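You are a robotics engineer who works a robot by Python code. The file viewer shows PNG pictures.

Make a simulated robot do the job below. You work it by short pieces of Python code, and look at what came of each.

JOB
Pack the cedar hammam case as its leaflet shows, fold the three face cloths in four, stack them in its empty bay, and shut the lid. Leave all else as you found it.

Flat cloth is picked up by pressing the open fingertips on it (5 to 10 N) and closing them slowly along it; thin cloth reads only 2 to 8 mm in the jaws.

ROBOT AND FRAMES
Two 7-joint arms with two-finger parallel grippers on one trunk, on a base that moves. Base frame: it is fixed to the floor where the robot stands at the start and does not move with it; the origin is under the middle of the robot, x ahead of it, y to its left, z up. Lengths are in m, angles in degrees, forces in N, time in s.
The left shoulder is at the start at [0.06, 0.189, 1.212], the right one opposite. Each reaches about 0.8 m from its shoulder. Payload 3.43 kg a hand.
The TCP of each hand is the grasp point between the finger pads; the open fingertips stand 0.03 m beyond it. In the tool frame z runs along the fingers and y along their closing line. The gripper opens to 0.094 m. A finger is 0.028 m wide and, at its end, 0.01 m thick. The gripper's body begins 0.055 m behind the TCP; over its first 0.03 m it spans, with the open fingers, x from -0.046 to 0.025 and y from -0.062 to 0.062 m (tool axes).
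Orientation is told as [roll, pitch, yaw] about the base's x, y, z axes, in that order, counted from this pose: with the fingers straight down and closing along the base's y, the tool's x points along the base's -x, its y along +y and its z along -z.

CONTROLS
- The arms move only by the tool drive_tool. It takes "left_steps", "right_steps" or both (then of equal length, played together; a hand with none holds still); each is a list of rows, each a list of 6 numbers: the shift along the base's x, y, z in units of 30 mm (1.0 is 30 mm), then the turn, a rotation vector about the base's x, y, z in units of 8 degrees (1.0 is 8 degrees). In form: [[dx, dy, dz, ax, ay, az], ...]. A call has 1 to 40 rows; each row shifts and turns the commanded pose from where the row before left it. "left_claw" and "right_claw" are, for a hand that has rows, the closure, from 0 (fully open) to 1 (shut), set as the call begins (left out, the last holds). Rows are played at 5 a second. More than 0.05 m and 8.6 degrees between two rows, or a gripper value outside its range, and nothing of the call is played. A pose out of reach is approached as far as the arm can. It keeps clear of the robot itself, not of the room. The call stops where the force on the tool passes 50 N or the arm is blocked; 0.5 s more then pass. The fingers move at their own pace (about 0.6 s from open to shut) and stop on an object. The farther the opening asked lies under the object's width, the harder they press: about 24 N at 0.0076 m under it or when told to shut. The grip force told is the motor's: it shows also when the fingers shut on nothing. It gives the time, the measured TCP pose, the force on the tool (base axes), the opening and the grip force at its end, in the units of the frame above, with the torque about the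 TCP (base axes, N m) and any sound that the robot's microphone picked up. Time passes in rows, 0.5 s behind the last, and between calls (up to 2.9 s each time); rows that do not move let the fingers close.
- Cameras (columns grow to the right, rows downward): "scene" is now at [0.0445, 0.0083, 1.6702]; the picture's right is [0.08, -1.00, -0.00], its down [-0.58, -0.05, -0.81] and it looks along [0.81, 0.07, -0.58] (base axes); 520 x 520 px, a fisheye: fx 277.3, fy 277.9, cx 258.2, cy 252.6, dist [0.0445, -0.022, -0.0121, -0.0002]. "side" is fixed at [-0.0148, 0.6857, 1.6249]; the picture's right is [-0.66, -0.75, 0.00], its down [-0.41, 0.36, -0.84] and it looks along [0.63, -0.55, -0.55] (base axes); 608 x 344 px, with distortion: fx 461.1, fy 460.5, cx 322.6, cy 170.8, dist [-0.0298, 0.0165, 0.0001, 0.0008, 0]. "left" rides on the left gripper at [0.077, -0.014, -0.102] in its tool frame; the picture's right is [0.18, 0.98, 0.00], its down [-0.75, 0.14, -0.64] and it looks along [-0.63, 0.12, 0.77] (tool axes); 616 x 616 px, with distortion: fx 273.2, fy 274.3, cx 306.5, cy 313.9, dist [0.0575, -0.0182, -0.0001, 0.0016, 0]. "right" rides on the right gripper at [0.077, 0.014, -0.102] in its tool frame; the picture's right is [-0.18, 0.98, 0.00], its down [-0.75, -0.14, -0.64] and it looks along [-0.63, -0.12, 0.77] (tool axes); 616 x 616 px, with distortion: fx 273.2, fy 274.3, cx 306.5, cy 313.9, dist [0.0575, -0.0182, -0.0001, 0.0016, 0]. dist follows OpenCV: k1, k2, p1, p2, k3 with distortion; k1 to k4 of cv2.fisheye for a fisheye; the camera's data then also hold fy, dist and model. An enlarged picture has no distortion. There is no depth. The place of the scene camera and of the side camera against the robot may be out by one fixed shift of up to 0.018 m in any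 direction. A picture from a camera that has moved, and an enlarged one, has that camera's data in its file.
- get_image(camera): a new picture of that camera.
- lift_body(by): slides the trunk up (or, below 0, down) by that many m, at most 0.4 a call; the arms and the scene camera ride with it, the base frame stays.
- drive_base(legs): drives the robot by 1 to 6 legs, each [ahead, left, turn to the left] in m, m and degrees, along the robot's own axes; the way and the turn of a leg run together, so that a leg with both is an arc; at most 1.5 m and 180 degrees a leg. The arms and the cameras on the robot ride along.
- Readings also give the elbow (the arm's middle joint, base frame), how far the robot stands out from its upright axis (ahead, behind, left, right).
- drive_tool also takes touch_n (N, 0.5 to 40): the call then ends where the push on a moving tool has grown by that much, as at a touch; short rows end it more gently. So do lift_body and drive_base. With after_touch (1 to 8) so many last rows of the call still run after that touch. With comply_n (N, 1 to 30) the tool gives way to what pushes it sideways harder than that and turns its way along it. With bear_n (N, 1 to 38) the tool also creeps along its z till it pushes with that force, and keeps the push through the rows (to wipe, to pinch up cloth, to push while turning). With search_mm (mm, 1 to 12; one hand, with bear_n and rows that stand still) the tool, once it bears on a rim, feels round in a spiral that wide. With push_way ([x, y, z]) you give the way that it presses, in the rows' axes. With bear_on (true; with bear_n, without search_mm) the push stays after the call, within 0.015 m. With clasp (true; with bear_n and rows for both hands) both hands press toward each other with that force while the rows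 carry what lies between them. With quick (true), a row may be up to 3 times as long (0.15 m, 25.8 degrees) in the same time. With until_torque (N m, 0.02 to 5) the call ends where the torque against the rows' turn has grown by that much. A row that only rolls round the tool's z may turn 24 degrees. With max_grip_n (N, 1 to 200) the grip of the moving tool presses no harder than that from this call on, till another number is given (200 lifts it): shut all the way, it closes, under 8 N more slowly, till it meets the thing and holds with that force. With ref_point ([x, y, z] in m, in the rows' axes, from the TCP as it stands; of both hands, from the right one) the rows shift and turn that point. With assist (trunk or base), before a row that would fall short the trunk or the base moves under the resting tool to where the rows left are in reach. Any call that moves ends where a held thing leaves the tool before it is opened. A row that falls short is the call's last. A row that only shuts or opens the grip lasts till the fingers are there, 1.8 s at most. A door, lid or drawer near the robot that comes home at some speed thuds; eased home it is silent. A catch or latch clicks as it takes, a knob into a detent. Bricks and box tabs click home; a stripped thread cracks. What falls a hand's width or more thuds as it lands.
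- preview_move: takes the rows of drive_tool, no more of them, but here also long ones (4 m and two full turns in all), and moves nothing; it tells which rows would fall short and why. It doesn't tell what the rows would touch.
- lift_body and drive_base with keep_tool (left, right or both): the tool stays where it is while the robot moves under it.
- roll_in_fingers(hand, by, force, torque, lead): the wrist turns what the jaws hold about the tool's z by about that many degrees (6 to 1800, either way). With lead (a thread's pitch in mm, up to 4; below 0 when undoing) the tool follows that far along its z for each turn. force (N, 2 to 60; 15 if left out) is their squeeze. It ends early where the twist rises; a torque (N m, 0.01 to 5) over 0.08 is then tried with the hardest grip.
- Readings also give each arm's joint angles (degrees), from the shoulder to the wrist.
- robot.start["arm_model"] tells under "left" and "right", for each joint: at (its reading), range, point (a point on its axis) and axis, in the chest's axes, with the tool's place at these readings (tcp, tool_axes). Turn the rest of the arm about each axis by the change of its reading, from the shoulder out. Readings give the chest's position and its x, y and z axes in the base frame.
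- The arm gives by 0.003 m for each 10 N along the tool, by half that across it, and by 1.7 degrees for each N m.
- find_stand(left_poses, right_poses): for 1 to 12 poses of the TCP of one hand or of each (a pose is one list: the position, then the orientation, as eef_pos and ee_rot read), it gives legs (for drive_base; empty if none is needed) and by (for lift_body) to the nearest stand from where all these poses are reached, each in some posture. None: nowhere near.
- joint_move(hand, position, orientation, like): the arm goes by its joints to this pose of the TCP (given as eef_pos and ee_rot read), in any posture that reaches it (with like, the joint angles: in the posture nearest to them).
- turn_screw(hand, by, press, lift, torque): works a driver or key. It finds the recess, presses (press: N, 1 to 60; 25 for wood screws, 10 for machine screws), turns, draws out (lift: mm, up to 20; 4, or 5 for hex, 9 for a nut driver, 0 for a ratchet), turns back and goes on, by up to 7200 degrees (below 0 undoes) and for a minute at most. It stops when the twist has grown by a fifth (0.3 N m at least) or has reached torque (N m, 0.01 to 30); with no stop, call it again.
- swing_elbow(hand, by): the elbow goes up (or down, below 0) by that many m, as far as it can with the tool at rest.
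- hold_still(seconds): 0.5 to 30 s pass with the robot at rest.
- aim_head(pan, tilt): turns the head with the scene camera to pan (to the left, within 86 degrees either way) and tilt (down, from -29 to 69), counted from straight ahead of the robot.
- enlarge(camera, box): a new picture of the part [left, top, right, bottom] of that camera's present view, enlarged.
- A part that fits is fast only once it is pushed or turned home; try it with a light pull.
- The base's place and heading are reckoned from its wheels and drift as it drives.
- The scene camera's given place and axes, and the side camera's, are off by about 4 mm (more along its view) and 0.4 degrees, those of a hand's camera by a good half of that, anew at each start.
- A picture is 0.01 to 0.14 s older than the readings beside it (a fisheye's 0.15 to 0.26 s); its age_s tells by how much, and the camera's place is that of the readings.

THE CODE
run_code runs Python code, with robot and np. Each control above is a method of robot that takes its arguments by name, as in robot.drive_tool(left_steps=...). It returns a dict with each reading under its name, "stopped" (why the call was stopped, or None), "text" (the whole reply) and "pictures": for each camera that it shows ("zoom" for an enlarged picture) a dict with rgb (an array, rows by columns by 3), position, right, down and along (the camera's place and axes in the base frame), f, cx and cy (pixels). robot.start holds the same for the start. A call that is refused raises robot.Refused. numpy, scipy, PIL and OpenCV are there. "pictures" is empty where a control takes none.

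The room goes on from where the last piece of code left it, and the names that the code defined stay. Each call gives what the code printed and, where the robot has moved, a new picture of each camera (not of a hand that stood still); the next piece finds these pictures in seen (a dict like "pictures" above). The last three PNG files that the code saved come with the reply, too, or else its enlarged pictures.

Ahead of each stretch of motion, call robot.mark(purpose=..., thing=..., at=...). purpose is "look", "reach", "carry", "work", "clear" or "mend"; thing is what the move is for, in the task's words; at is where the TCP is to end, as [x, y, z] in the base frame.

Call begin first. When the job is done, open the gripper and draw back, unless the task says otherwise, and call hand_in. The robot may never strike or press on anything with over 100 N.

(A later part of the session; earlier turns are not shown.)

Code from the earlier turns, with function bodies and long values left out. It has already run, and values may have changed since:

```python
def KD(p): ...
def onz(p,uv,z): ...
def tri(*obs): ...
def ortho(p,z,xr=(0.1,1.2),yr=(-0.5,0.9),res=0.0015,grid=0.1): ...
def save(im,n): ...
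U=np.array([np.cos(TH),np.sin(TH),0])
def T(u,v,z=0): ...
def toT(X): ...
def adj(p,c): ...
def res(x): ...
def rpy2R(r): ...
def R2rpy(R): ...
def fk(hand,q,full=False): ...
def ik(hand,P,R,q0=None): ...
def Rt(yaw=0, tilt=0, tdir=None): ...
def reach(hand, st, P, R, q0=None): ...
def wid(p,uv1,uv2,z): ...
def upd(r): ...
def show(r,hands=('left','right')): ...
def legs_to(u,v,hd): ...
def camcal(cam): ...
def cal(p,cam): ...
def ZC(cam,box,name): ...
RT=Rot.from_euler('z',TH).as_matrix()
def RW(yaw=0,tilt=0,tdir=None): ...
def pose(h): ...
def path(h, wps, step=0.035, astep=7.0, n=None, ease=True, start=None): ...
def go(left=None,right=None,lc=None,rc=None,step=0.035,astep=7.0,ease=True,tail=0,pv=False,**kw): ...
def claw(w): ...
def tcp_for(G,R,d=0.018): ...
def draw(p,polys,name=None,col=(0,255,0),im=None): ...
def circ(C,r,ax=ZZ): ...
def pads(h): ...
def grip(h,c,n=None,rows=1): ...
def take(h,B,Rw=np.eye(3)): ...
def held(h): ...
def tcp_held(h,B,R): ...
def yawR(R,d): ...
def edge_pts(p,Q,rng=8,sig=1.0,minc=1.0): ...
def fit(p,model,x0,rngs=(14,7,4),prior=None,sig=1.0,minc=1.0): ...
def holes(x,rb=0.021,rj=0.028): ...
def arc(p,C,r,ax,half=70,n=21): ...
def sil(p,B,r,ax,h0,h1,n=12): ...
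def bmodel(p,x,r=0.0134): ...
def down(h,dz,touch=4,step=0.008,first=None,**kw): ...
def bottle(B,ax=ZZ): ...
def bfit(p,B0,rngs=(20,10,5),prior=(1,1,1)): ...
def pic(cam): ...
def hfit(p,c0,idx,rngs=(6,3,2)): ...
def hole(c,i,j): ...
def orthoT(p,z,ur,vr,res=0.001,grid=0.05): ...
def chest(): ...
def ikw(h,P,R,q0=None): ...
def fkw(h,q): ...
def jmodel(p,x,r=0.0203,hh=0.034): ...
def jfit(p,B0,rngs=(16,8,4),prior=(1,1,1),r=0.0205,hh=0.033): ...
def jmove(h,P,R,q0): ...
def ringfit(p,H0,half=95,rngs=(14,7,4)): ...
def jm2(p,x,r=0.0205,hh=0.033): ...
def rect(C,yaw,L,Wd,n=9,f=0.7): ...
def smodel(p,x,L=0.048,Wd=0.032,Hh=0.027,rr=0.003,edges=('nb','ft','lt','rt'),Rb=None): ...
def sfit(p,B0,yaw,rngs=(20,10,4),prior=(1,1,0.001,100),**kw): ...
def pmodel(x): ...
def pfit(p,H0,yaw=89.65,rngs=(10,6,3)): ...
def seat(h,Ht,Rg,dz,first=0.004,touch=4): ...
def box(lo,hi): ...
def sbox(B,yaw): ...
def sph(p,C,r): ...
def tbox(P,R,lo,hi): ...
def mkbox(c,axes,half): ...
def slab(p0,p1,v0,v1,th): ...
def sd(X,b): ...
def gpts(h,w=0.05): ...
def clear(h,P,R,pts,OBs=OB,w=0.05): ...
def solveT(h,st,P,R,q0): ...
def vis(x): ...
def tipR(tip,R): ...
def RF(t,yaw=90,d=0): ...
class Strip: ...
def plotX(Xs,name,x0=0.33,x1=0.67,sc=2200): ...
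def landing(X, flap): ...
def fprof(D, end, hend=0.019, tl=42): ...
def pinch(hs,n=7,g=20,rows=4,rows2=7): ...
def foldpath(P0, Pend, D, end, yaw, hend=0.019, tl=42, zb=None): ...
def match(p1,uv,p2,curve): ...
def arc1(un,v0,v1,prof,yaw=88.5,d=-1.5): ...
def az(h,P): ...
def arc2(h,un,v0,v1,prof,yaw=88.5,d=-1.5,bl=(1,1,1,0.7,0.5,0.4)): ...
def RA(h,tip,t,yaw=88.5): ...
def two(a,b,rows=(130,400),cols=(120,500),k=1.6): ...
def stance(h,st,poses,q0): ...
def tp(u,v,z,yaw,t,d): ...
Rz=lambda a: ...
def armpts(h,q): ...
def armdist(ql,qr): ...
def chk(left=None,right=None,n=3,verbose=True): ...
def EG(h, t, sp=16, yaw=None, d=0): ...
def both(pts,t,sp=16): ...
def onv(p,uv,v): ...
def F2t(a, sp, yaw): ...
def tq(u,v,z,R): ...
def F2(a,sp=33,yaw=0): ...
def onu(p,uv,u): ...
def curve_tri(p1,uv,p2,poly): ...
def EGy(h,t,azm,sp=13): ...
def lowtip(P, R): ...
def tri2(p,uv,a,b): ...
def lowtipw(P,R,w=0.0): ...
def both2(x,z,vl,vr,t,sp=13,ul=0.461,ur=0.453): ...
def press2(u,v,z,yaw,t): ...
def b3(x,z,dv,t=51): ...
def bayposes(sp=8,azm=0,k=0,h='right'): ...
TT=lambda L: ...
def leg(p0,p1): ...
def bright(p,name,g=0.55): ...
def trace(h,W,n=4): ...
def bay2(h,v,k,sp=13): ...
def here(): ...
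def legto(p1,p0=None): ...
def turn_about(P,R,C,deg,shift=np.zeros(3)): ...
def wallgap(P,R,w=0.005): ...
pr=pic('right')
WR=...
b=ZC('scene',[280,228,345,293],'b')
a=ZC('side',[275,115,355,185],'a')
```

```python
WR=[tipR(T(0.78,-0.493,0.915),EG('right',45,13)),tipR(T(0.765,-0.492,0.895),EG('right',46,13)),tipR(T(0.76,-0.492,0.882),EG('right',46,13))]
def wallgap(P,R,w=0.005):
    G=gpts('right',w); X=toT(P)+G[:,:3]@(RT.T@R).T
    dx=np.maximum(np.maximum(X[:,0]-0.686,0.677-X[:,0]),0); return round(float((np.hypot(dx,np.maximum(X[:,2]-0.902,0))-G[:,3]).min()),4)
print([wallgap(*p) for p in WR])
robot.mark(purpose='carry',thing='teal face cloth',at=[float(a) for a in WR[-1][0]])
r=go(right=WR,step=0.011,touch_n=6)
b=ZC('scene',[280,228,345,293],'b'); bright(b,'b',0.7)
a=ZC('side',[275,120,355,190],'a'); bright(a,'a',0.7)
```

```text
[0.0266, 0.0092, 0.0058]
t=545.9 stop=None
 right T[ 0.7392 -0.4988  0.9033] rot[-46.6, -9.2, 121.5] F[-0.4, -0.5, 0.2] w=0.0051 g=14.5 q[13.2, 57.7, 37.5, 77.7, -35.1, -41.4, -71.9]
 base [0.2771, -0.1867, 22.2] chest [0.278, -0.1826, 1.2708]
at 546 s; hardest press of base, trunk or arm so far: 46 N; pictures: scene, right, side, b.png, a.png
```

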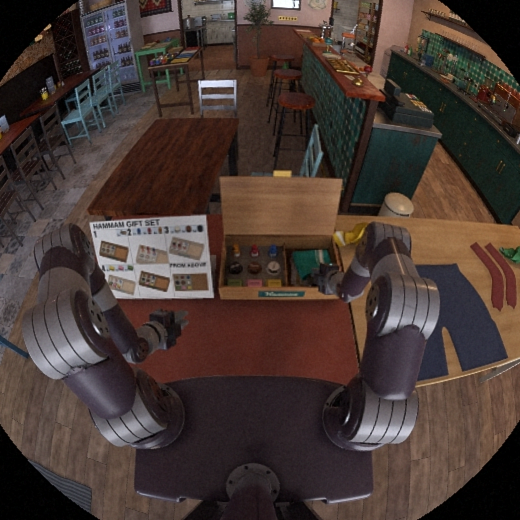

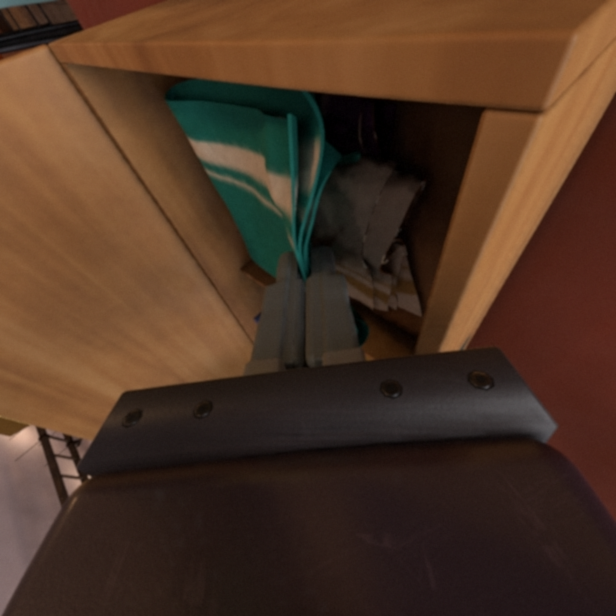

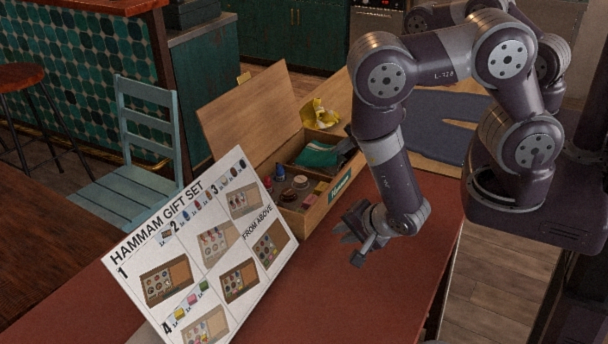

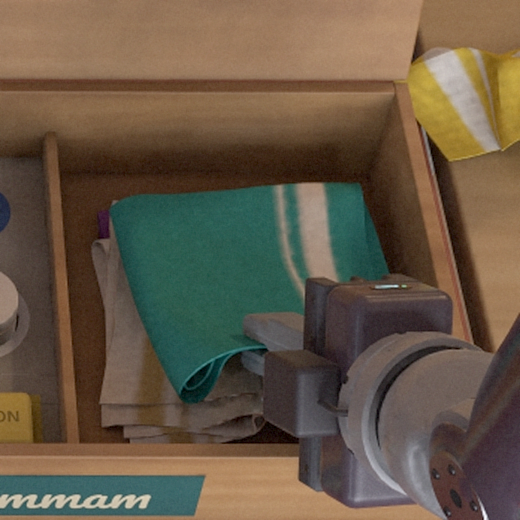

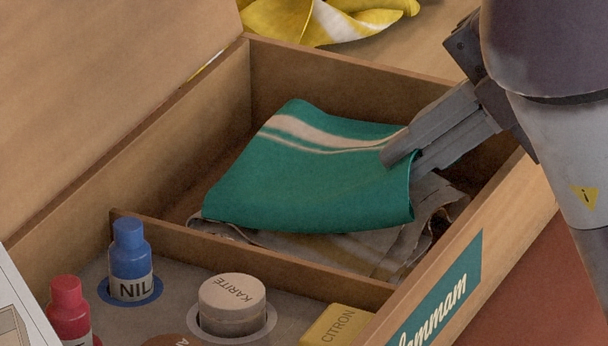

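```python
W1=[tipR(T(0.763,-0.484,0.875),EG('right',45,13))]
WR=[tipR(T(0.752,-0.484,0.886),EG('right',45,13)),tipR(T(0.731,-0.484,0.906),EG('right',45,13)),tipR(T(0.705,-0.484,0.945),EG('right',45,13)),tipR(T(0.675,-0.48,0.985),EG('right',45,13))]
print([wallgap(*p,0.016) for p in W1+WR])
r=go(right=W1,step=0.005,touch_n=5)
robot.mark(purpose='clear',thing='teal face cloth',at=[float(a) for a in WR[-1][0]])
grip('right',claw(0.016))
r=go(right=WR,step=0.016)
b=ZC('scene',[280,228,345,293],'b'); bright(b,'b',0.7)
a=ZC('side',[285,125,355,185],'a'); bright(a,'a',0.7)
c=ZC('right',[190,0,420,230],'c'); bright(c,'c',0.7)
```

```text
[0.0002, 0.0123, 0.0108, 0.0362, 0.0816]
t=547.2 stop=None
 right T[ 0.742  -0.4904  0.8947] rot[-46.0, -9.3, 121.4] F[0.0, -1.1, 0.4] w=0.0051 g=14.7 q[11.8, 59.3, 37.1, 76.2, -34.0, -40.5, -71.6]
 base [0.2771, -0.1868, 22.2] chest [0.278, -0.1826, 1.2708]
t=552.3 stop=None
 right T[ 0.742  -0.4904  0.8951] rot[-45.9, -8.8, 121.4] F[0.0, -1.0, 0.4] w=0.0163 g=0.1 q[11.6, 59.1, 37.3, 76.2, -33.3, -40.2, -72.3]
 base [0.2771, -0.1867, 22.2] chest [0.278, -0.1826, 1.2708]
  ! left_mean force: [-0.24, -0.24, 0.77]
  ! right_mean force: [-0.08, -1.16, 0.27]
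t=554.6 stop=None
 right T[ 0.6544 -0.4865  1.006 ] rot[-45.9, -9.2, 121.4] F[-1.0, -0.8, -0.1] w=0.0163 g=0.1 q[14.7, 29.1, 45.7, 105.1, -32.8, -46.7, -77.2]
 base [0.2771, -0.1867, 22.2] chest [0.2772, -0.1829, 1.2709]
at 555 s; hardest press of base, trunk or arm so far: 46 N; pictures: scene, right, side, b.png, a.png, c.png
```

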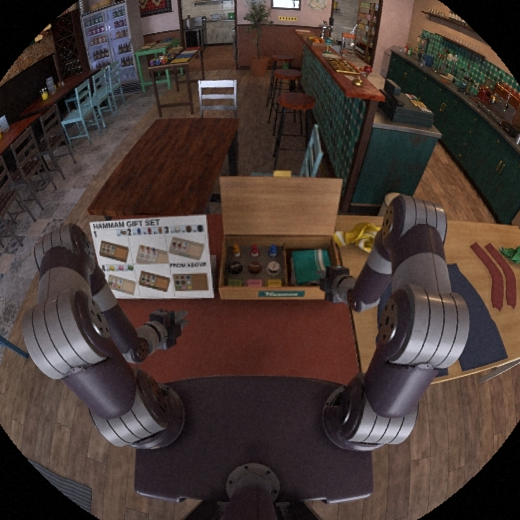

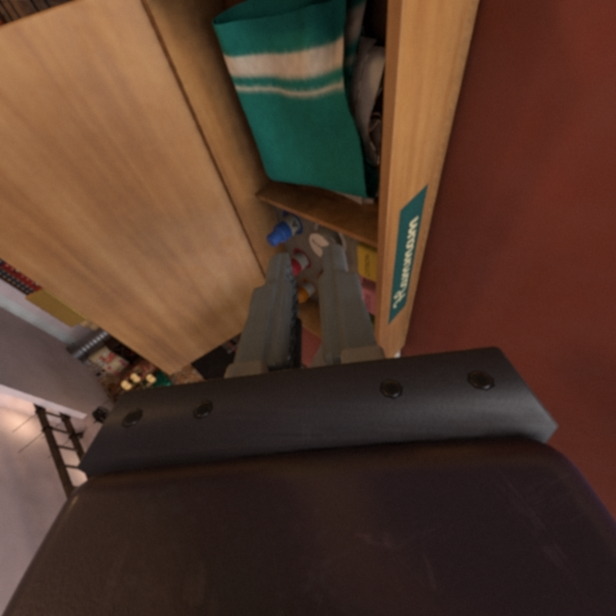

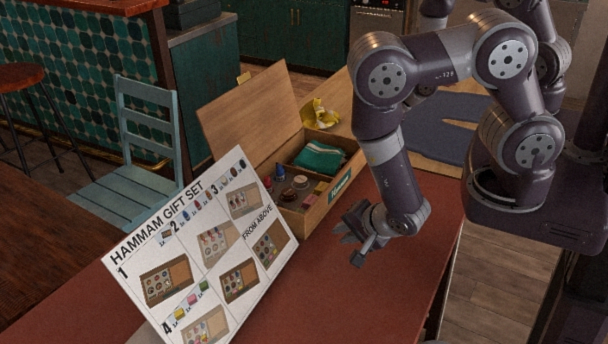

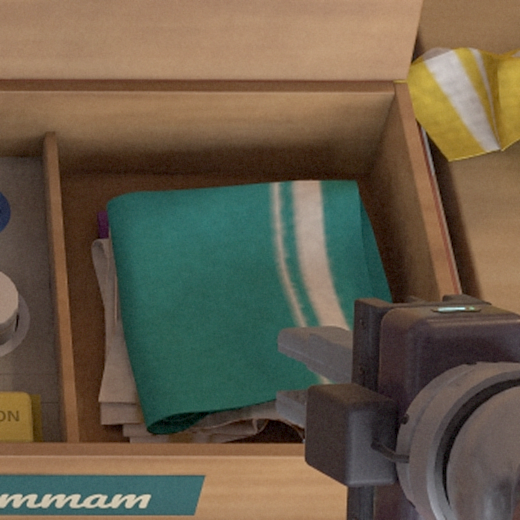

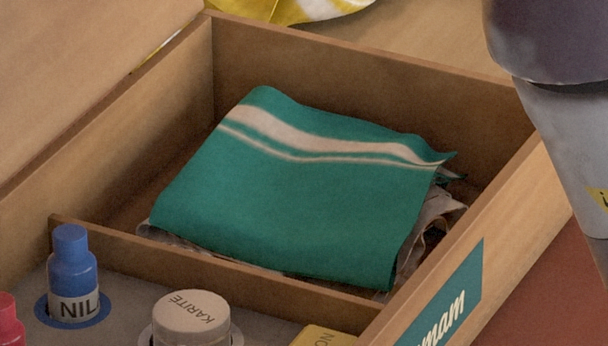

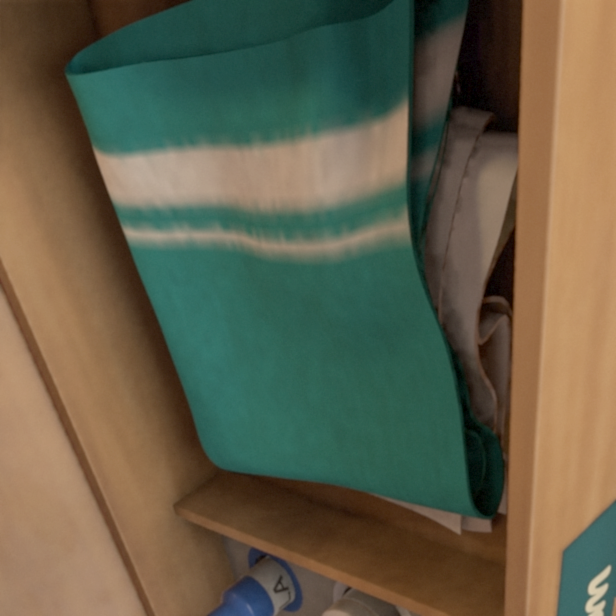

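```python
for nm,o in [('teal far right',((a,[262,86]),(b,[358,181]))),('teal far left',((a,[152,215]),(b,[108,203]))),('teal near left',((a,[392,285]),(b,[150,430])))]:
    X=tri(*o); print(nm,np.round(toT(X[0]),3),X[1])
pr=pic('right'); X=tri((a,[457,152]),(c,[412,2])); print(np.round(toT(X[0]),3),X[1])
b2=ZC('scene',[150,225,300,310],'b2')
a2=ZC('side',[185,50,315,150],'a2')
c2=ZC('right',[0,250,130,380],'c2')
```

```text
teal far right [ 0.883 -0.553  0.868] [1.4, 1.4]
teal far left [ 0.879 -0.417  0.856] [2.9, 2.9]
teal near left [ 0.74  -0.428  0.844] [2.2, 2.2]
[ 0.757 -0.558  0.85 ] [6.0, 6.0]
at 555 s; hardest press of base, trunk or arm so far: 46 N; pictures: b2.png, a2.png, c2.png
```

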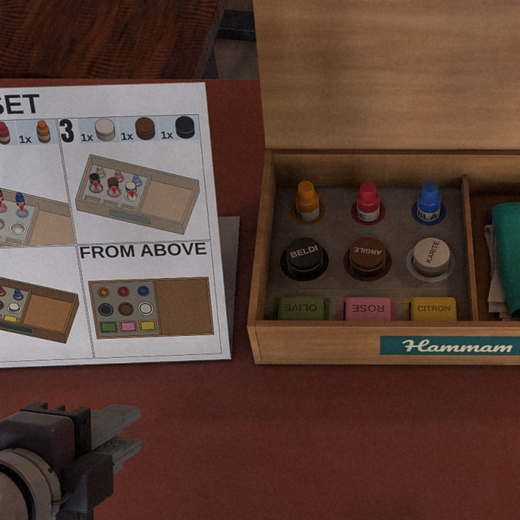

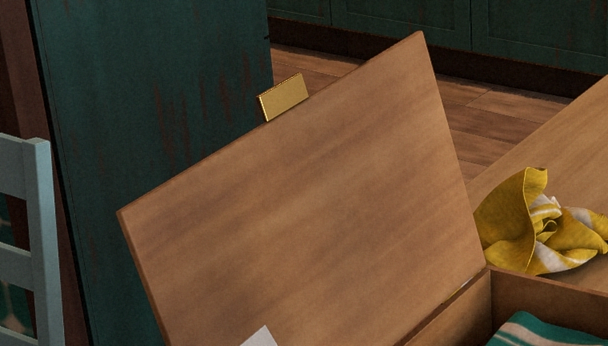

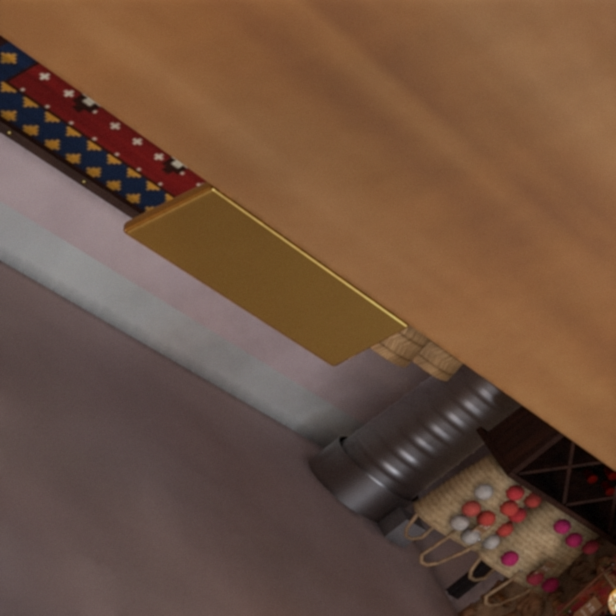

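```python
b3=ZC('scene',[255,150,315,210],'b3')
a3=ZC('side',[222,58,272,98],'a3')
a4=ZC('side',[272,108,322,148],'a4')
```

```text
at 555 s; hardest press of base, trunk or arm so far: 46 N; pictures: b3.png, a3.png, a4.png
```

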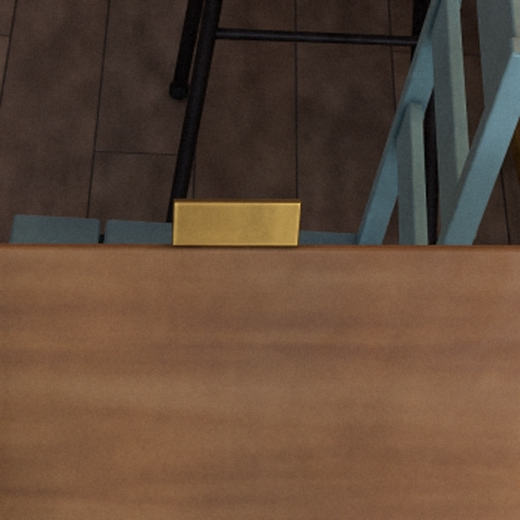

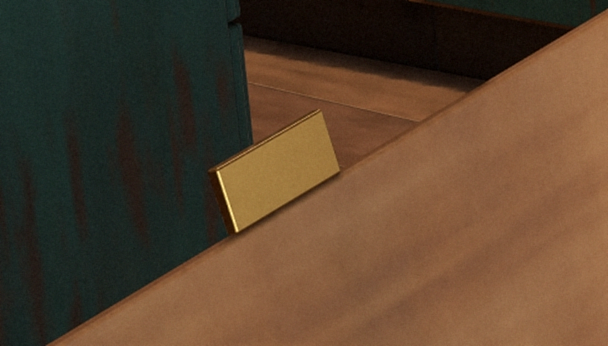

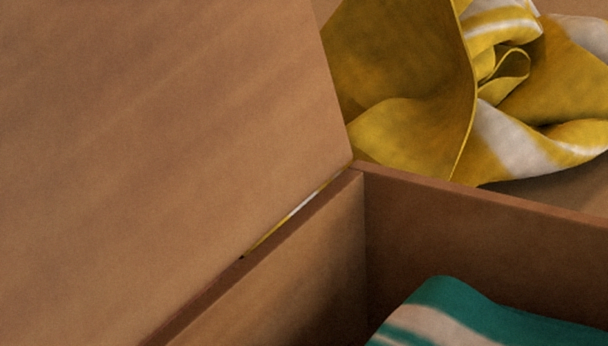

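```python
C={'top-left':((a3,[218,171]),(b3,[174,203]),(c2,[337,366])),'top-right':((a3,[321,111]),(b3,[300,203]),(c2,[128,235])),'root-left':((a3,[236,233]),(b3,[174,245]),(c2,[406,327])),'root-right':((a3,[340,171]),(b3,[298,246]),(c2,[213,189]))}
for k,o in C.items():
    for nm,oo in (('side+scene',o[:2]),('scene+rc',o[1:]),('side+rc',(o[0],o[2]))):
        X=tri(*oo); print(k,nm,np.round(toT(X[0]),4),X[1])
X=tri((a4,[353,159]),(b,[409,79])); print('lid bottom right corner',toT(X[0]),X[1])
X=tri((a4,[364,172]),(b,[396,92])); print('back wall inner corner',toT(X[0]),X[1])
print('rc lid bottom edge',[np.round(toT(x),4) for x in onz(pr,[[141,2],[200,125],[262,268]],0.904)])
print('rc back wall inner',[np.round(toT(x),4) for x in onz(pr,[[149,2],[206,125]],0.902)])
print('rc front outer',[np.round(toT(x),4) for x in onz(pr,[[402,2],[395,150],[388,300]],0.902)])
```

```text
top-left side+scene [ 1.005  -0.3383  1.1453] [1.9, 1.9]
top-left scene+rc [ 0.9972 -0.3367  1.1473] [1.6, 1.6]
top-left side+rc [ 1.002  -0.3327  1.1485] [0.9, 0.9]
top-right side+scene [ 1.0054 -0.3982  1.1449] [1.8, 1.8]
top-right scene+rc [ 0.997  -0.3965  1.1479] [0.9, 0.9]
top-right side+rc [ 1.0027 -0.393   1.1488] [0.0, 0.0]
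root-left side+scene [ 1.0011 -0.3391  1.1243] [1.8, 1.8]
root-left scene+rc [ 0.9917 -0.3374  1.1276] [1.6, 1.6]
root-left side+rc [ 0.9974 -0.3327  1.1284] [0.6, 0.6]
root-right side+scene [ 1.0003 -0.3988  1.1242] [1.9, 1.9]
root-right scene+rc [ 0.992  -0.3971  1.1273] [0.9, 0.9]
root-right side+rc [ 0.9978 -0.3936  1.128 ] [0.2, 0.2]
lid bottom right corner [ 0.9379 -0.5854  0.8907] [1.9, 1.9]
back wall inner corner [ 0.9279 -0.5763  0.8915] [2.0, 2.0]
rc lid bottom edge [array([ 0.9047, -0.5758,  0.904 ]), array([ 0.8945, -0.4941,  0.904 ]), array([ 0.8935, -0.2976,  0.904 ])]
rc back wall inner [array([ 0.8958, -0.5749,  0.902 ]), array([ 0.8862, -0.4943,  0.902 ])]
rc front outer [array([ 0.6782, -0.5617,  0.902 ]), array([ 0.6759, -0.5055,  0.902 ]), array([ 0.671 , -0.3715,  0.902 ])]
at 555 s; hardest press of base, trunk or arm so far: 46 N; pictures: none, as the robot has not moved
```

```python
HG=np.array([0.914,0.902]); RTAB=0.258; VT=-0.367; TT_=0.005
def lidE(th,off=0.0):
    a=np.radians(th); d=np.array([-np.cos(a),np.sin(a)]); n=np.array([-np.sin(a),-np.cos(a)]); return HG+RTAB*d-off*n,d,n
def fork(th,L,w,e,side):
    # side=+1: upper pad on the tab's back edge; -1: lower finger under the lid; 0: centred
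    E,d,n=lidE(th,0.004); l=np.radians(L); f=np.array([np.sin(l),-np.cos(l)]); up=np.array([np.cos(l),np.sin(l)])
    tip=E+e*f-side*(w/2-0.002)*up
    return tipR(T(tip[0],VT,tip[1]),EG('right',L,0))
PL=[(106,40,0.05,0.018,1),(92,36,0.05,0.018,1),(75,34,0.028,0.016,0),(55,40,0.028,0.014,0),(35,52,0.028,0.014,-1),(15,62,0.028,0.014,-1),(0,66,0.028,0.014,-1)]
for st in [(0.245,-0.178,0,1.27),(0.22,-0.178,0,1.27),(0.22,-0.178,0,1.35)]:
    print(st); stance('right',st,TT([fork(*p) for p in PL]),[0,50,0,50,0,30,-90])
```

```text
(0.245, -0.178, 0, 1.27)
right [  0.  52.  10.  61.   0.  18. -90.] 0.0001 elbow [ 0.58 -0.37  1.41] wrist [ 0.83 -0.37  1.3 ]
right [  0.  38.  15.  76.   0.  15. -90.] 0.0001 elbow [ 0.55 -0.37  1.46] wrist [ 0.78 -0.37  1.32]
right [  0.  27.  19.  90.   0.  11. -90.] 0.0001 elbow [ 0.51 -0.37  1.5 ] wrist [ 0.73 -0.37  1.33]
right [  0.  14.  30. 110.  -0. -14. -90.] 0.0002 elbow [ 0.48 -0.37  1.51] wrist [ 0.63 -0.37  1.28]
right [  0.  14.  48. 117.  -0. -51. -90.] 0.0002 elbow [ 0.5  -0.37  1.47] wrist [ 0.54 -0.37  1.2 ]
right [  0.  31.  66. 103.  -0. -83. -90.] 0.0002 elbow [ 0.54 -0.37  1.35] wrist [ 0.48 -0.37  1.09]
right [  0.  50.  70.  87.  -0. -92. -90.] 0.0001 elbow [ 0.55 -0.37  1.27] wrist [ 0.46 -0.37  1.01]
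(0.22, -0.178, 0, 1.27)
right [  0.  59.   6.  51.   0.  24. -90.] 0.0 elbow [ 0.57 -0.37  1.39] wrist [ 0.83 -0.37  1.3 ]
right [  0.  44.  12.  69.   0.  19. -90.] 0.0001 elbow [ 0.54 -0.37  1.45] wrist [ 0.78 -0.37  1.32]
right [  0.  32.  16.  84.   0.  15. -90.] 0.0001 elbow [ 0.5  -0.37  1.49] wrist [ 0.73 -0.37  1.33]
right [  0.  18.  28. 105.  -0. -11. -90.] 0.0002 elbow [ 0.47 -0.37  1.51] wrist [ 0.63 -0.37  1.28]
right [  0.  17.  45. 113.  -0. -47. -90.] 0.0002 elbow [ 0.48 -0.37  1.47] wrist [ 0.54 -0.37  1.2 ]
right [  0.  33.  61. 102.  -0. -79. -90.] 0.0002 elbow [ 0.52 -0.37  1.36] wrist [ 0.48 -0.37  1.09]
right [  0.  51.  65.  87.  -0. -89. -90.] 0.0001 elbow [ 0.53 -0.37  1.27] wrist [ 0.46 -0.37  1.01]
(0.22, -0.178, 0, 1.35)
right [  0.  67.   8.  49.   0.  16. -90.] 0.0001 elbow [ 0.59 -0.37  1.42] wrist [ 0.83 -0.37  1.3 ]
right [  0.  51.  15.  67.   0.  10. -90.] 0.0001 elbow [ 0.56 -0.37  1.48] wrist [ 0.78 -0.37  1.32]
right [  0.  39.  21.  82.   0.   4. -90.] 0.0001 elbow [ 0.53 -0.37  1.52] wrist [ 0.73 -0.37  1.33]
right [  0.  29.  34. 100.  -0. -22. -90.] 0.0002 elbow [ 0.51 -0.37  1.53] wrist [ 0.63 -0.37  1.28]
right [  0.  33.  50. 103.  -0. -57. -90.] 0.0002 elbow [ 0.53 -0.37  1.47] wrist [ 0.54 -0.37  1.2 ]
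right [  0.  53.  60.  88.  -0. -83. -90.] 0.0002 elbow [ 0.54 -0.37  1.35] wrist [ 0.48 -0.37  1.09]
right [  0.  72.  58.  72.  -0. -88. -90.] 0.0001 elbow [ 0.53 -0.37  1.27] wrist [ 0.46 -0.37  1.01]
at 555 s; hardest press of base, trunk or arm so far: 46 N; pictures: none, as the robot has not moved
```

```python
P0_,R0_=fork(106,40,0.05,0.018,1)
robot.mark(purpose='reach',thing='lid of the hammam case',at=[float(a) for a in P0_])
r=upd(robot.drive_base(legs=[legto((0.226,-0.178))])); show(r); print(here())
WR=[tipR(T(0.76,VT,1.04),EG('right',46,0)),tipR(T(0.87,VT,1.125),EG('right',42,0)),(P0_-0.055*R0_[:,2]-0.008*U,R0_)]
trace('right',WR,8); go(right=WR,pv=True,step=0.03)
```

```text
t=556.2 stop=None
 left T[0.5721 0.042  0.9796] rot[46.0, -11.4, -80.4] F[-0.5, -0.2, 1.1] w=0.0170 g=0.0 q[30.7, 26.9, 60.2, 113.4, -42.7, -60.9, -93.5]
 right T[ 0.6954 -0.3865  1.0056] rot[-45.9, -9.2, 121.5] F[-0.2, -0.7, 0.4] w=0.0163 g=0.0 q[14.7, 29.2, 45.7, 105.1, -32.9, -46.7, -77.2]
 base [0.2737, -0.079, 22.0] chest [0.2772, -0.0743, 1.2709]
[ 0.2236 -0.1766]
[1, 21, 41, 106, -1, -34, -90] 0.0
[1, 32, 17, 92, -13, -2, -78] 0.001
[1, 42, 10, 70, 1, 18, -92] 0.0
11 every row is in reach
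at 556 s; hardest press of base, trunk or arm so far: 46 N; pictures: scene, right, left, side
```

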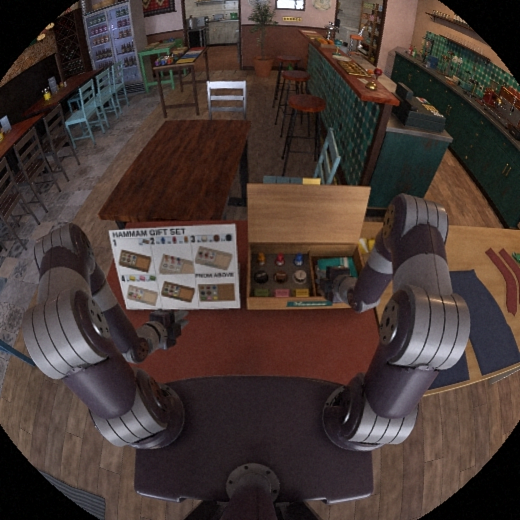

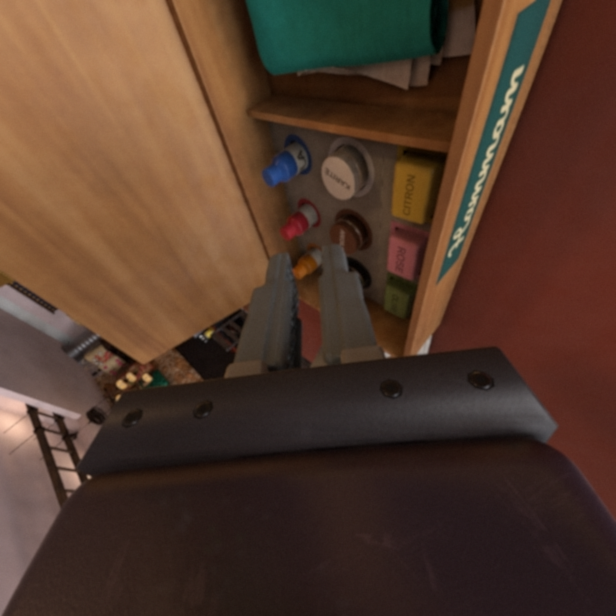

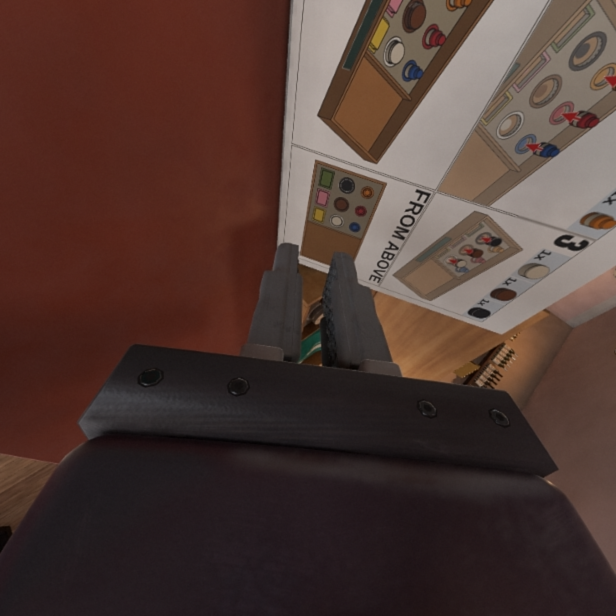

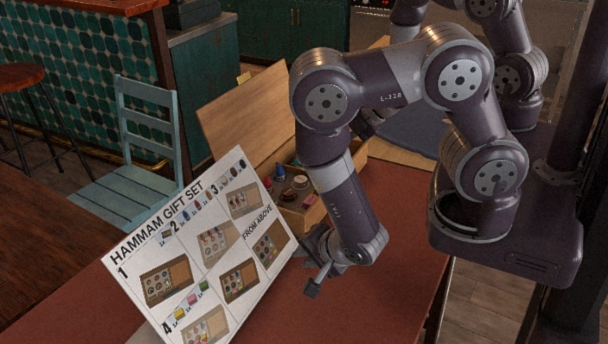

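```python
c=ZC('right',[230,0,500,330],'c'); bright(c,'c',0.8)
b=ZC('scene',[100,215,250,320],'b')
b2=ZC('scene',[243,235,383,320],'b2'); bright(b2,'b2',0.8)
```

```text
at 556 s; hardest press of base, trunk or arm so far: 46 N; pictures: c.png, b.png, b2.png
```

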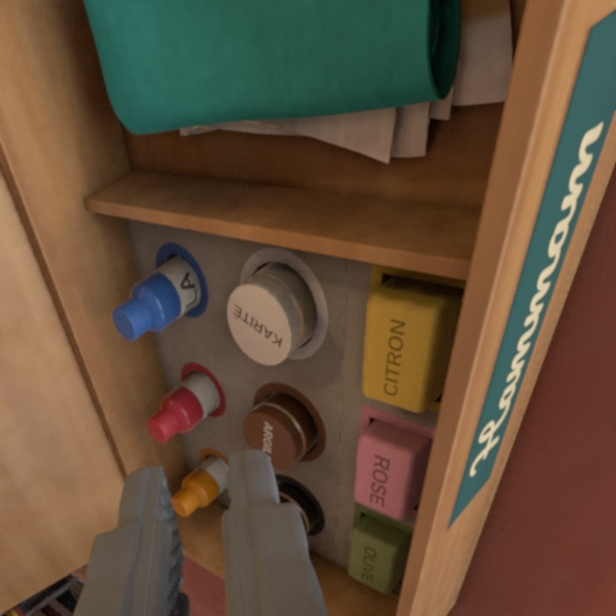

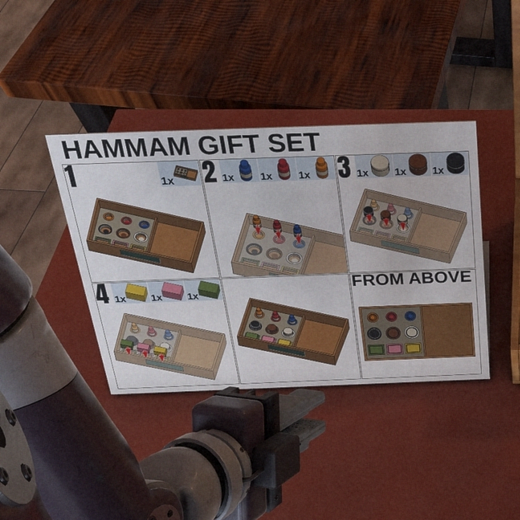

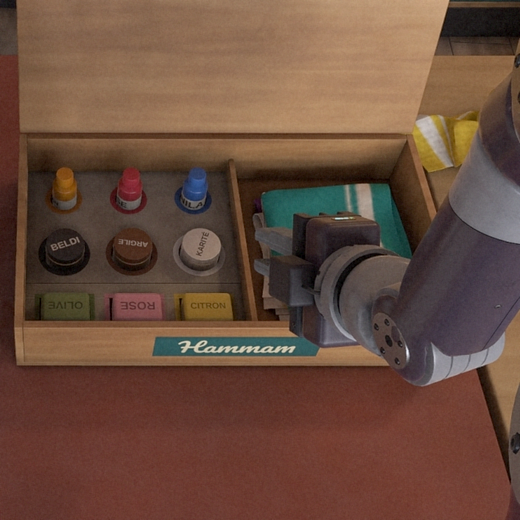

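```python
pr=pic('right')
print('rc front wall inner/outer',[np.round(toT(x),4) for x in onz(pr,[[482,5],[447,170],[406,345],[503,5],[460,170]],0.902)])
print('rc back wall inner / lid edge',[np.round(toT(x),4) for x in onz(pr,[[173,3],[228,140],[166,3],[223,142]],0.902)])
r=go(right=WR,step=0.03,rc=claw(0.05))
c=ZC('right',[170,120,430,380],'c')
b=ZC('scene',[280,155,350,225],'b')
```

```text
rc front wall inner/outer [array([ 0.6863, -0.459 ,  0.902 ]), array([ 0.6849, -0.4006,  0.902 ]), array([ 0.6855, -0.2133,  0.902 ]), array([ 0.6792, -0.4586,  0.902 ]), array([ 0.6785, -0.4018,  0.902 ])]
rc back wall inner / lid edge [array([ 0.9006, -0.4723,  0.902 ]), array([ 0.8948, -0.386 ,  0.902 ]), array([ 0.9104, -0.4728,  0.902 ]), array([ 0.9056, -0.3827,  0.902 ])]
t=559.6 stop=None
 right T[ 0.9197 -0.3685  1.1855] rot[-40.2, 0.1, 112.3] F[-0.1, -0.5, 0.1] w=0.0503 g=0.1 q[0.5, 44.2, 5.2, 73.8, 1.1, 16.5, -91.5]
 base [0.2737, -0.0791, 22.0] chest [0.2778, -0.076, 1.2708]
at 560 s; hardest press of base, trunk or arm so far: 46 N; pictures: scene, right, side, c.png, b.png
```

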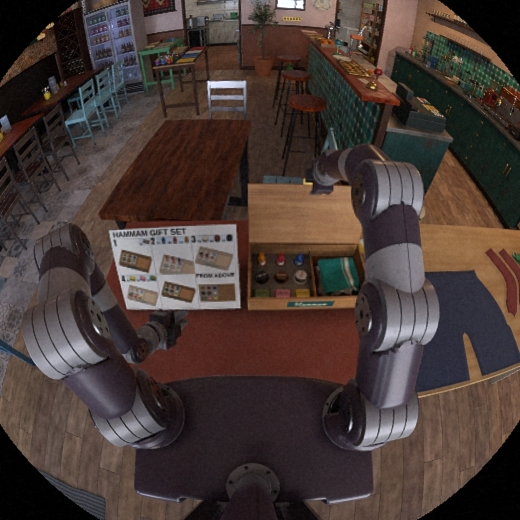

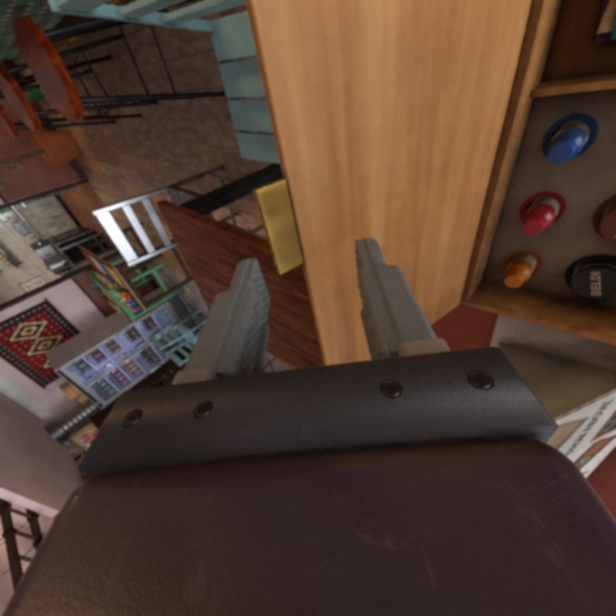

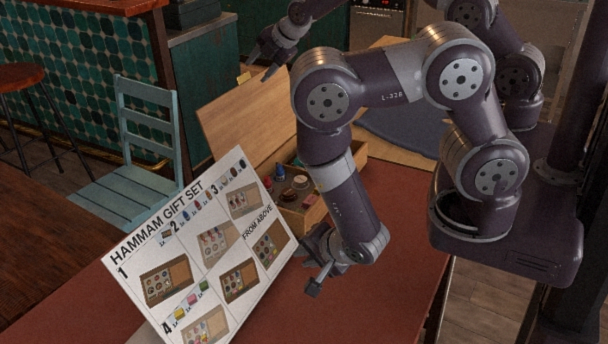

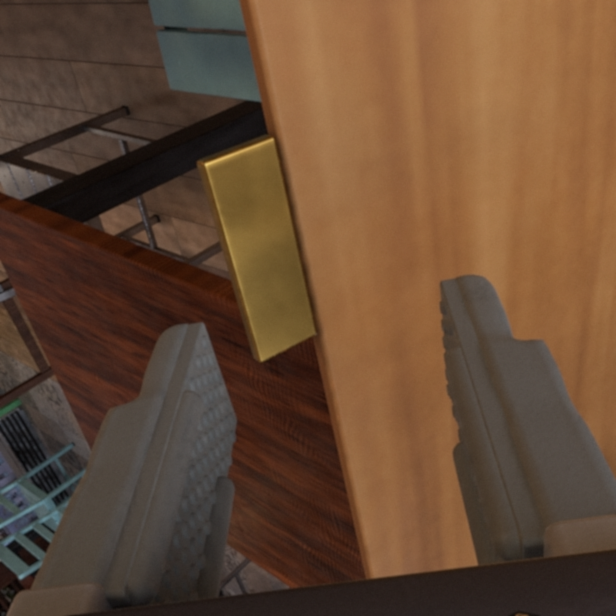

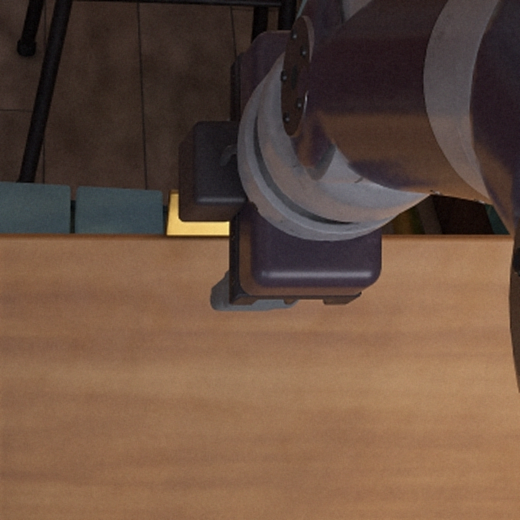

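```python
for k,o in {'top-right':((c,[203,165]),(c2,[128,235])),'top-left':((c,[260,361]),(c2,[337,366])),'root-right':((c,[273,138]),(c2,[213,189])),'root-left':((c,[317,333]),(c2,[406,327]))}.items():
    X=tri(*o); print(k,np.round(toT(X[0]),4),X[1])
for u in (0.98,0.99,1.0):
    print(u,[np.round(toT(onu(c,p,u)) if np.ndim(onu(c,p,u))==1 else 0,4) for p in ([203,165],[260,361])])
pr=pic('right')
print('back wall inner / lid edge',[np.round(toT(x),4) for x in onz(pr,[[562,2],[510,170],[470,295],[533,2],[492,170],[463,300]],0.902)])
b=ZC('scene',[300,243,370,313],'b'); bright(b,'b',0.7)
```

```text
top-right [ 0.9862 -0.4019  1.145 ] [1.1, 1.1]
top-left [ 0.9873 -0.3421  1.1441] [0.7, 0.7]
root-right [ 0.9805 -0.4025  1.1247] [0.7, 0.7]
root-left [ 0.98   -0.3436  1.1246] [0.2, 0.2]
0.98 [array([ 0.7543, -0.7453,  1.1502]), array([ 0.7757, -0.6929,  1.15  ])]
0.99 [array([ 0.7648, -0.7461,  1.1427]), array([ 0.7877, -0.6899,  1.1424])]
1.0 [array([ 0.7752, -0.747 ,  1.1351]), array([ 0.7998, -0.6869,  1.1348])]
back wall inner / lid edge [array([ 0.8947, -0.4522,  0.902 ]), array([ 0.8988, -0.3405,  0.902 ]), array([ 0.9047, -0.1839,  0.902 ]), array([ 0.9132, -0.4561,  0.902 ]), array([ 0.914 , -0.3406,  0.902 ]), array([ 0.9114, -0.1727,  0.902 ])]
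at 560 s; hardest press of base, trunk or arm so far: 46 N; pictures: b.png
```

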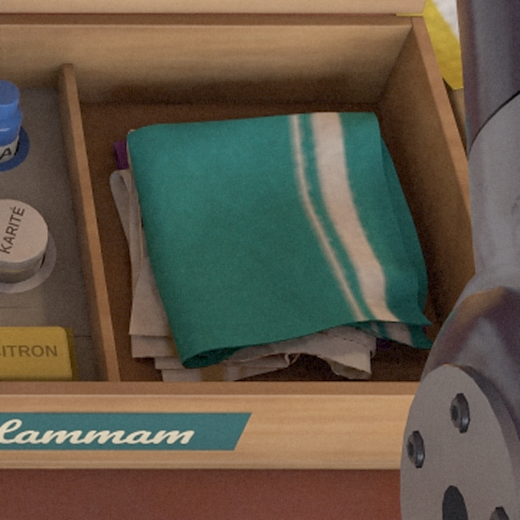

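```python
HG=np.array([0.913,0.902]); RTAB=0.2545; VT=-0.371
def fork2(th,L,e,lat):
    # lat: how far the jaws' middle lies below (+) the tab's end
    E,d,n=lidE(th,0.003); l=np.radians(L); f=np.array([np.sin(l),-np.cos(l)]); up=np.array([np.cos(l),np.sin(l)])
    tip=E+e*f-lat*up
    return tipR(T(tip[0],VT,tip[1]),EG('right',L,0))
w=0.056
WA=[fork2(107,40,-0.012,w/2-0.008),fork2(107,39,0.019,w/2-0.006)]
print([toT(p[0]) for p in WA]); go(right=WA,pv=True)
r=go(right=WA,rc=claw(w),step=0.015,touch_n=4)
c=ZC('right',[190,150,410,370],'c')
a=ZC('side',[220,35,300,100],'a')
```

```text
[array([ 0.948 , -0.371 ,  1.1638]), array([ 0.9663, -0.371 ,  1.1392])]
3 every row is in reach
t=562.7 stop=None
 right T[ 0.9669 -0.3707  1.1391] rot[-39.0, -0.2, 111.9] F[-0.5, -0.7, 0.3] w=0.0561 g=0.1 q[0.6, 60.2, 1.1, 56.5, 1.0, 23.1, -91.2]
 base [0.2737, -0.0791, 22.0] chest [0.2783, -0.0758, 1.2708]
at 563 s; hardest press of base, trunk or arm so far: 46 N; pictures: scene, right, side, c.png, a.png
```

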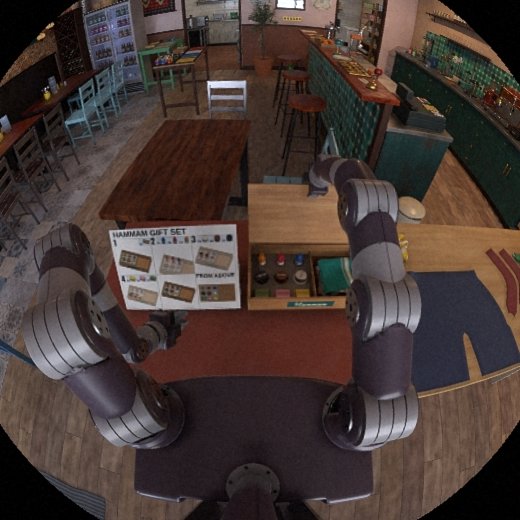

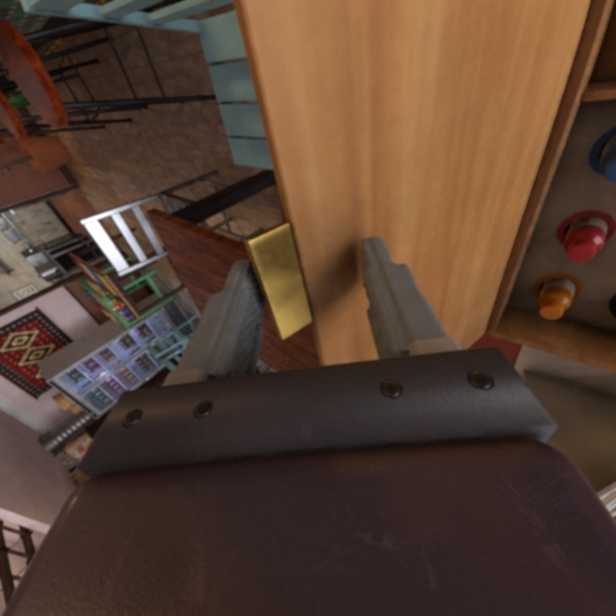

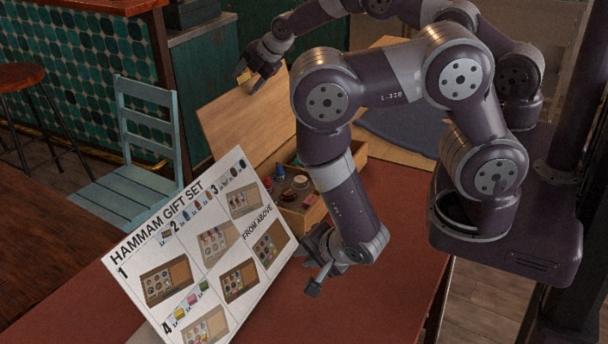

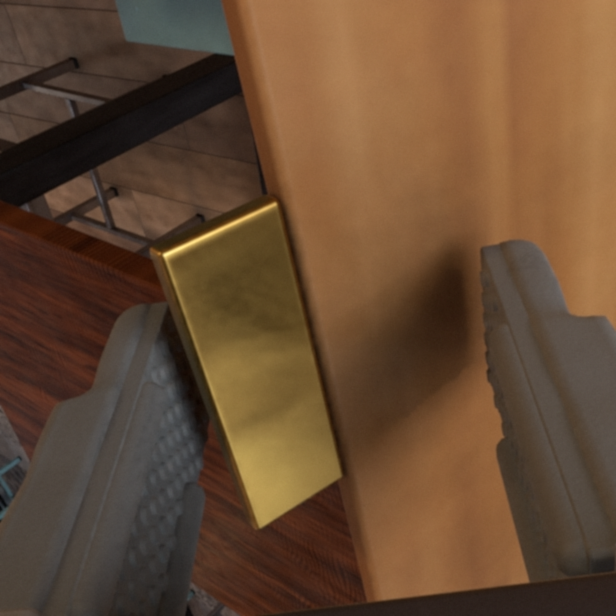

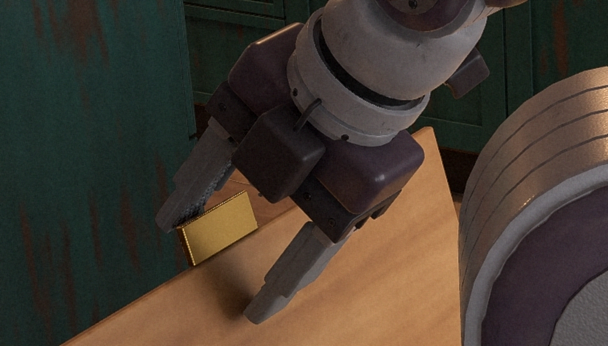

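```python
WB=[fork2(102,37,0.020,w/2-0.003),fork2(94,33,0.021,w/2-0.003)]
robot.mark(purpose='work',thing='lid of the hammam case',at=[float(a) for a in fork2(0,66,0.013,0)[0]])
r=go(right=WB,step=0.012,touch_n=10)
c=ZC('right',[190,150,410,370],'c')
a=ZC('side',[230,30,310,95],'a')
```

```text
t=565.6 stop=None
 right T[ 0.9071 -0.3712  1.1496] rot[-32.8, -0.1, 112.4] F[-0.2, -0.5, 0.0] w=0.0561 g=0.1 q[0.8, 47.4, 5.5, 71.2, 1.7, 23.0, -92.4]
 base [0.2737, -0.0791, 22.0] chest [0.2779, -0.076, 1.2708]
at 566 s; hardest press of base, trunk or arm so far: 46 N; pictures: scene, right, side, c.png, a.png
```

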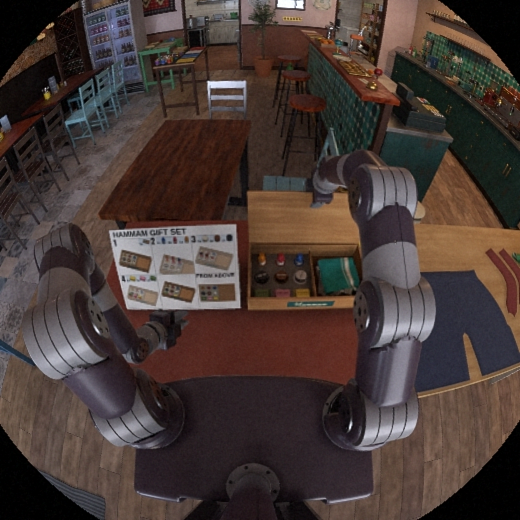

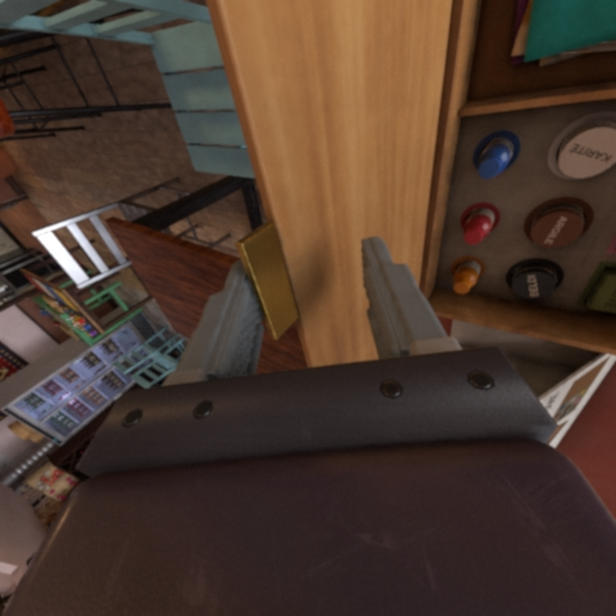

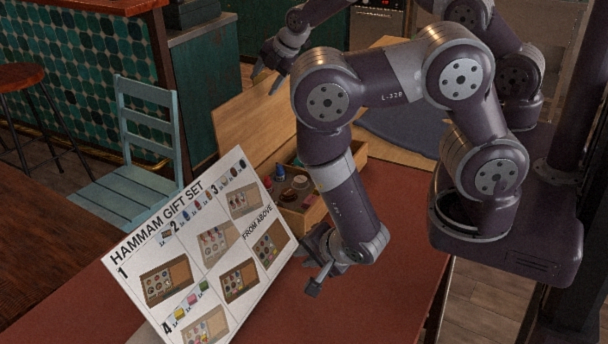

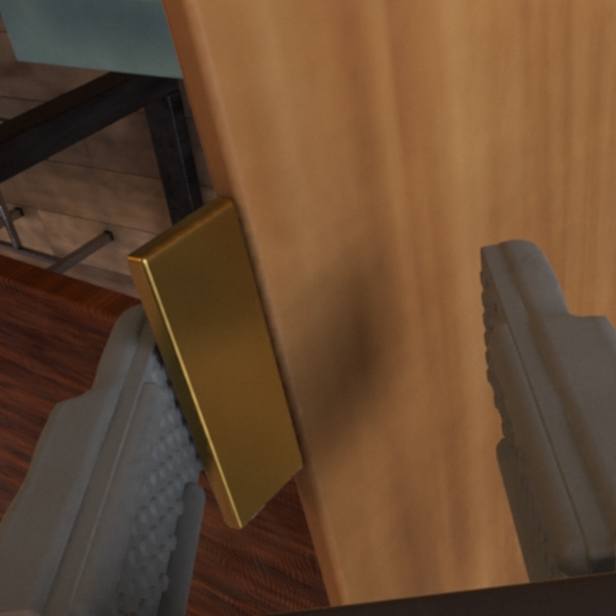

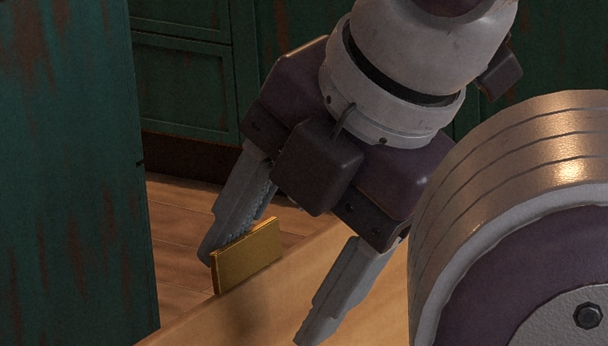

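```python
w=0.032
WC=[fork2(85,31,0.020,0.012),fork2(70,33,0.019,0.003),fork2(55,40,0.018,-0.006),fork2(40,49,0.017,-0.012)]
trace('right',WC,8); go(right=WC,pv=True,step=0.018)
r=go(right=WC,rc=claw(w),step=0.018)
c=ZC('right',[190,150,410,370],'c')
```

```text
[1, 42, 7, 78, 1, 22, -92] 0.0
[1, 30, 14, 94, 3, 9, -94] 0.0
[1, -6, 72, 72, 25, 2, -116] 0.0
[1, -15, 86, 81, -3, -21, -88] 0.0
13 right hand would fall short: row 10 (row 10: joint 2 at its end (1 is at the shoulder); short by 0.003 m and 1.0 degrees; another posture of the arm reaches the last pose; with assist the robot looks for a place from which the rows are in reach)
t=568.4 stop=None
 right T[ 0.75   -0.3718  1.1135] rot[-42.4, 0.6, 111.9] F[-1.0, -0.7, -0.6] w=0.0326 g=0.6 q[0.9, 16.8, 31.9, 108.7, -0.2, -19.9, -90.7]
 base [0.2737, -0.0791, 22.0] chest [0.2773, -0.0762, 1.2708]
  ! right hand out of reach, approached as far as the arm can: row 10 (row 10: joint 2 at its end (1 is at the shoulder); short by 0.003 m and 1.0 degrees)
at 568 s; hardest press of base, trunk or arm so far: 46 N; pictures: scene, right, side, c.png
```

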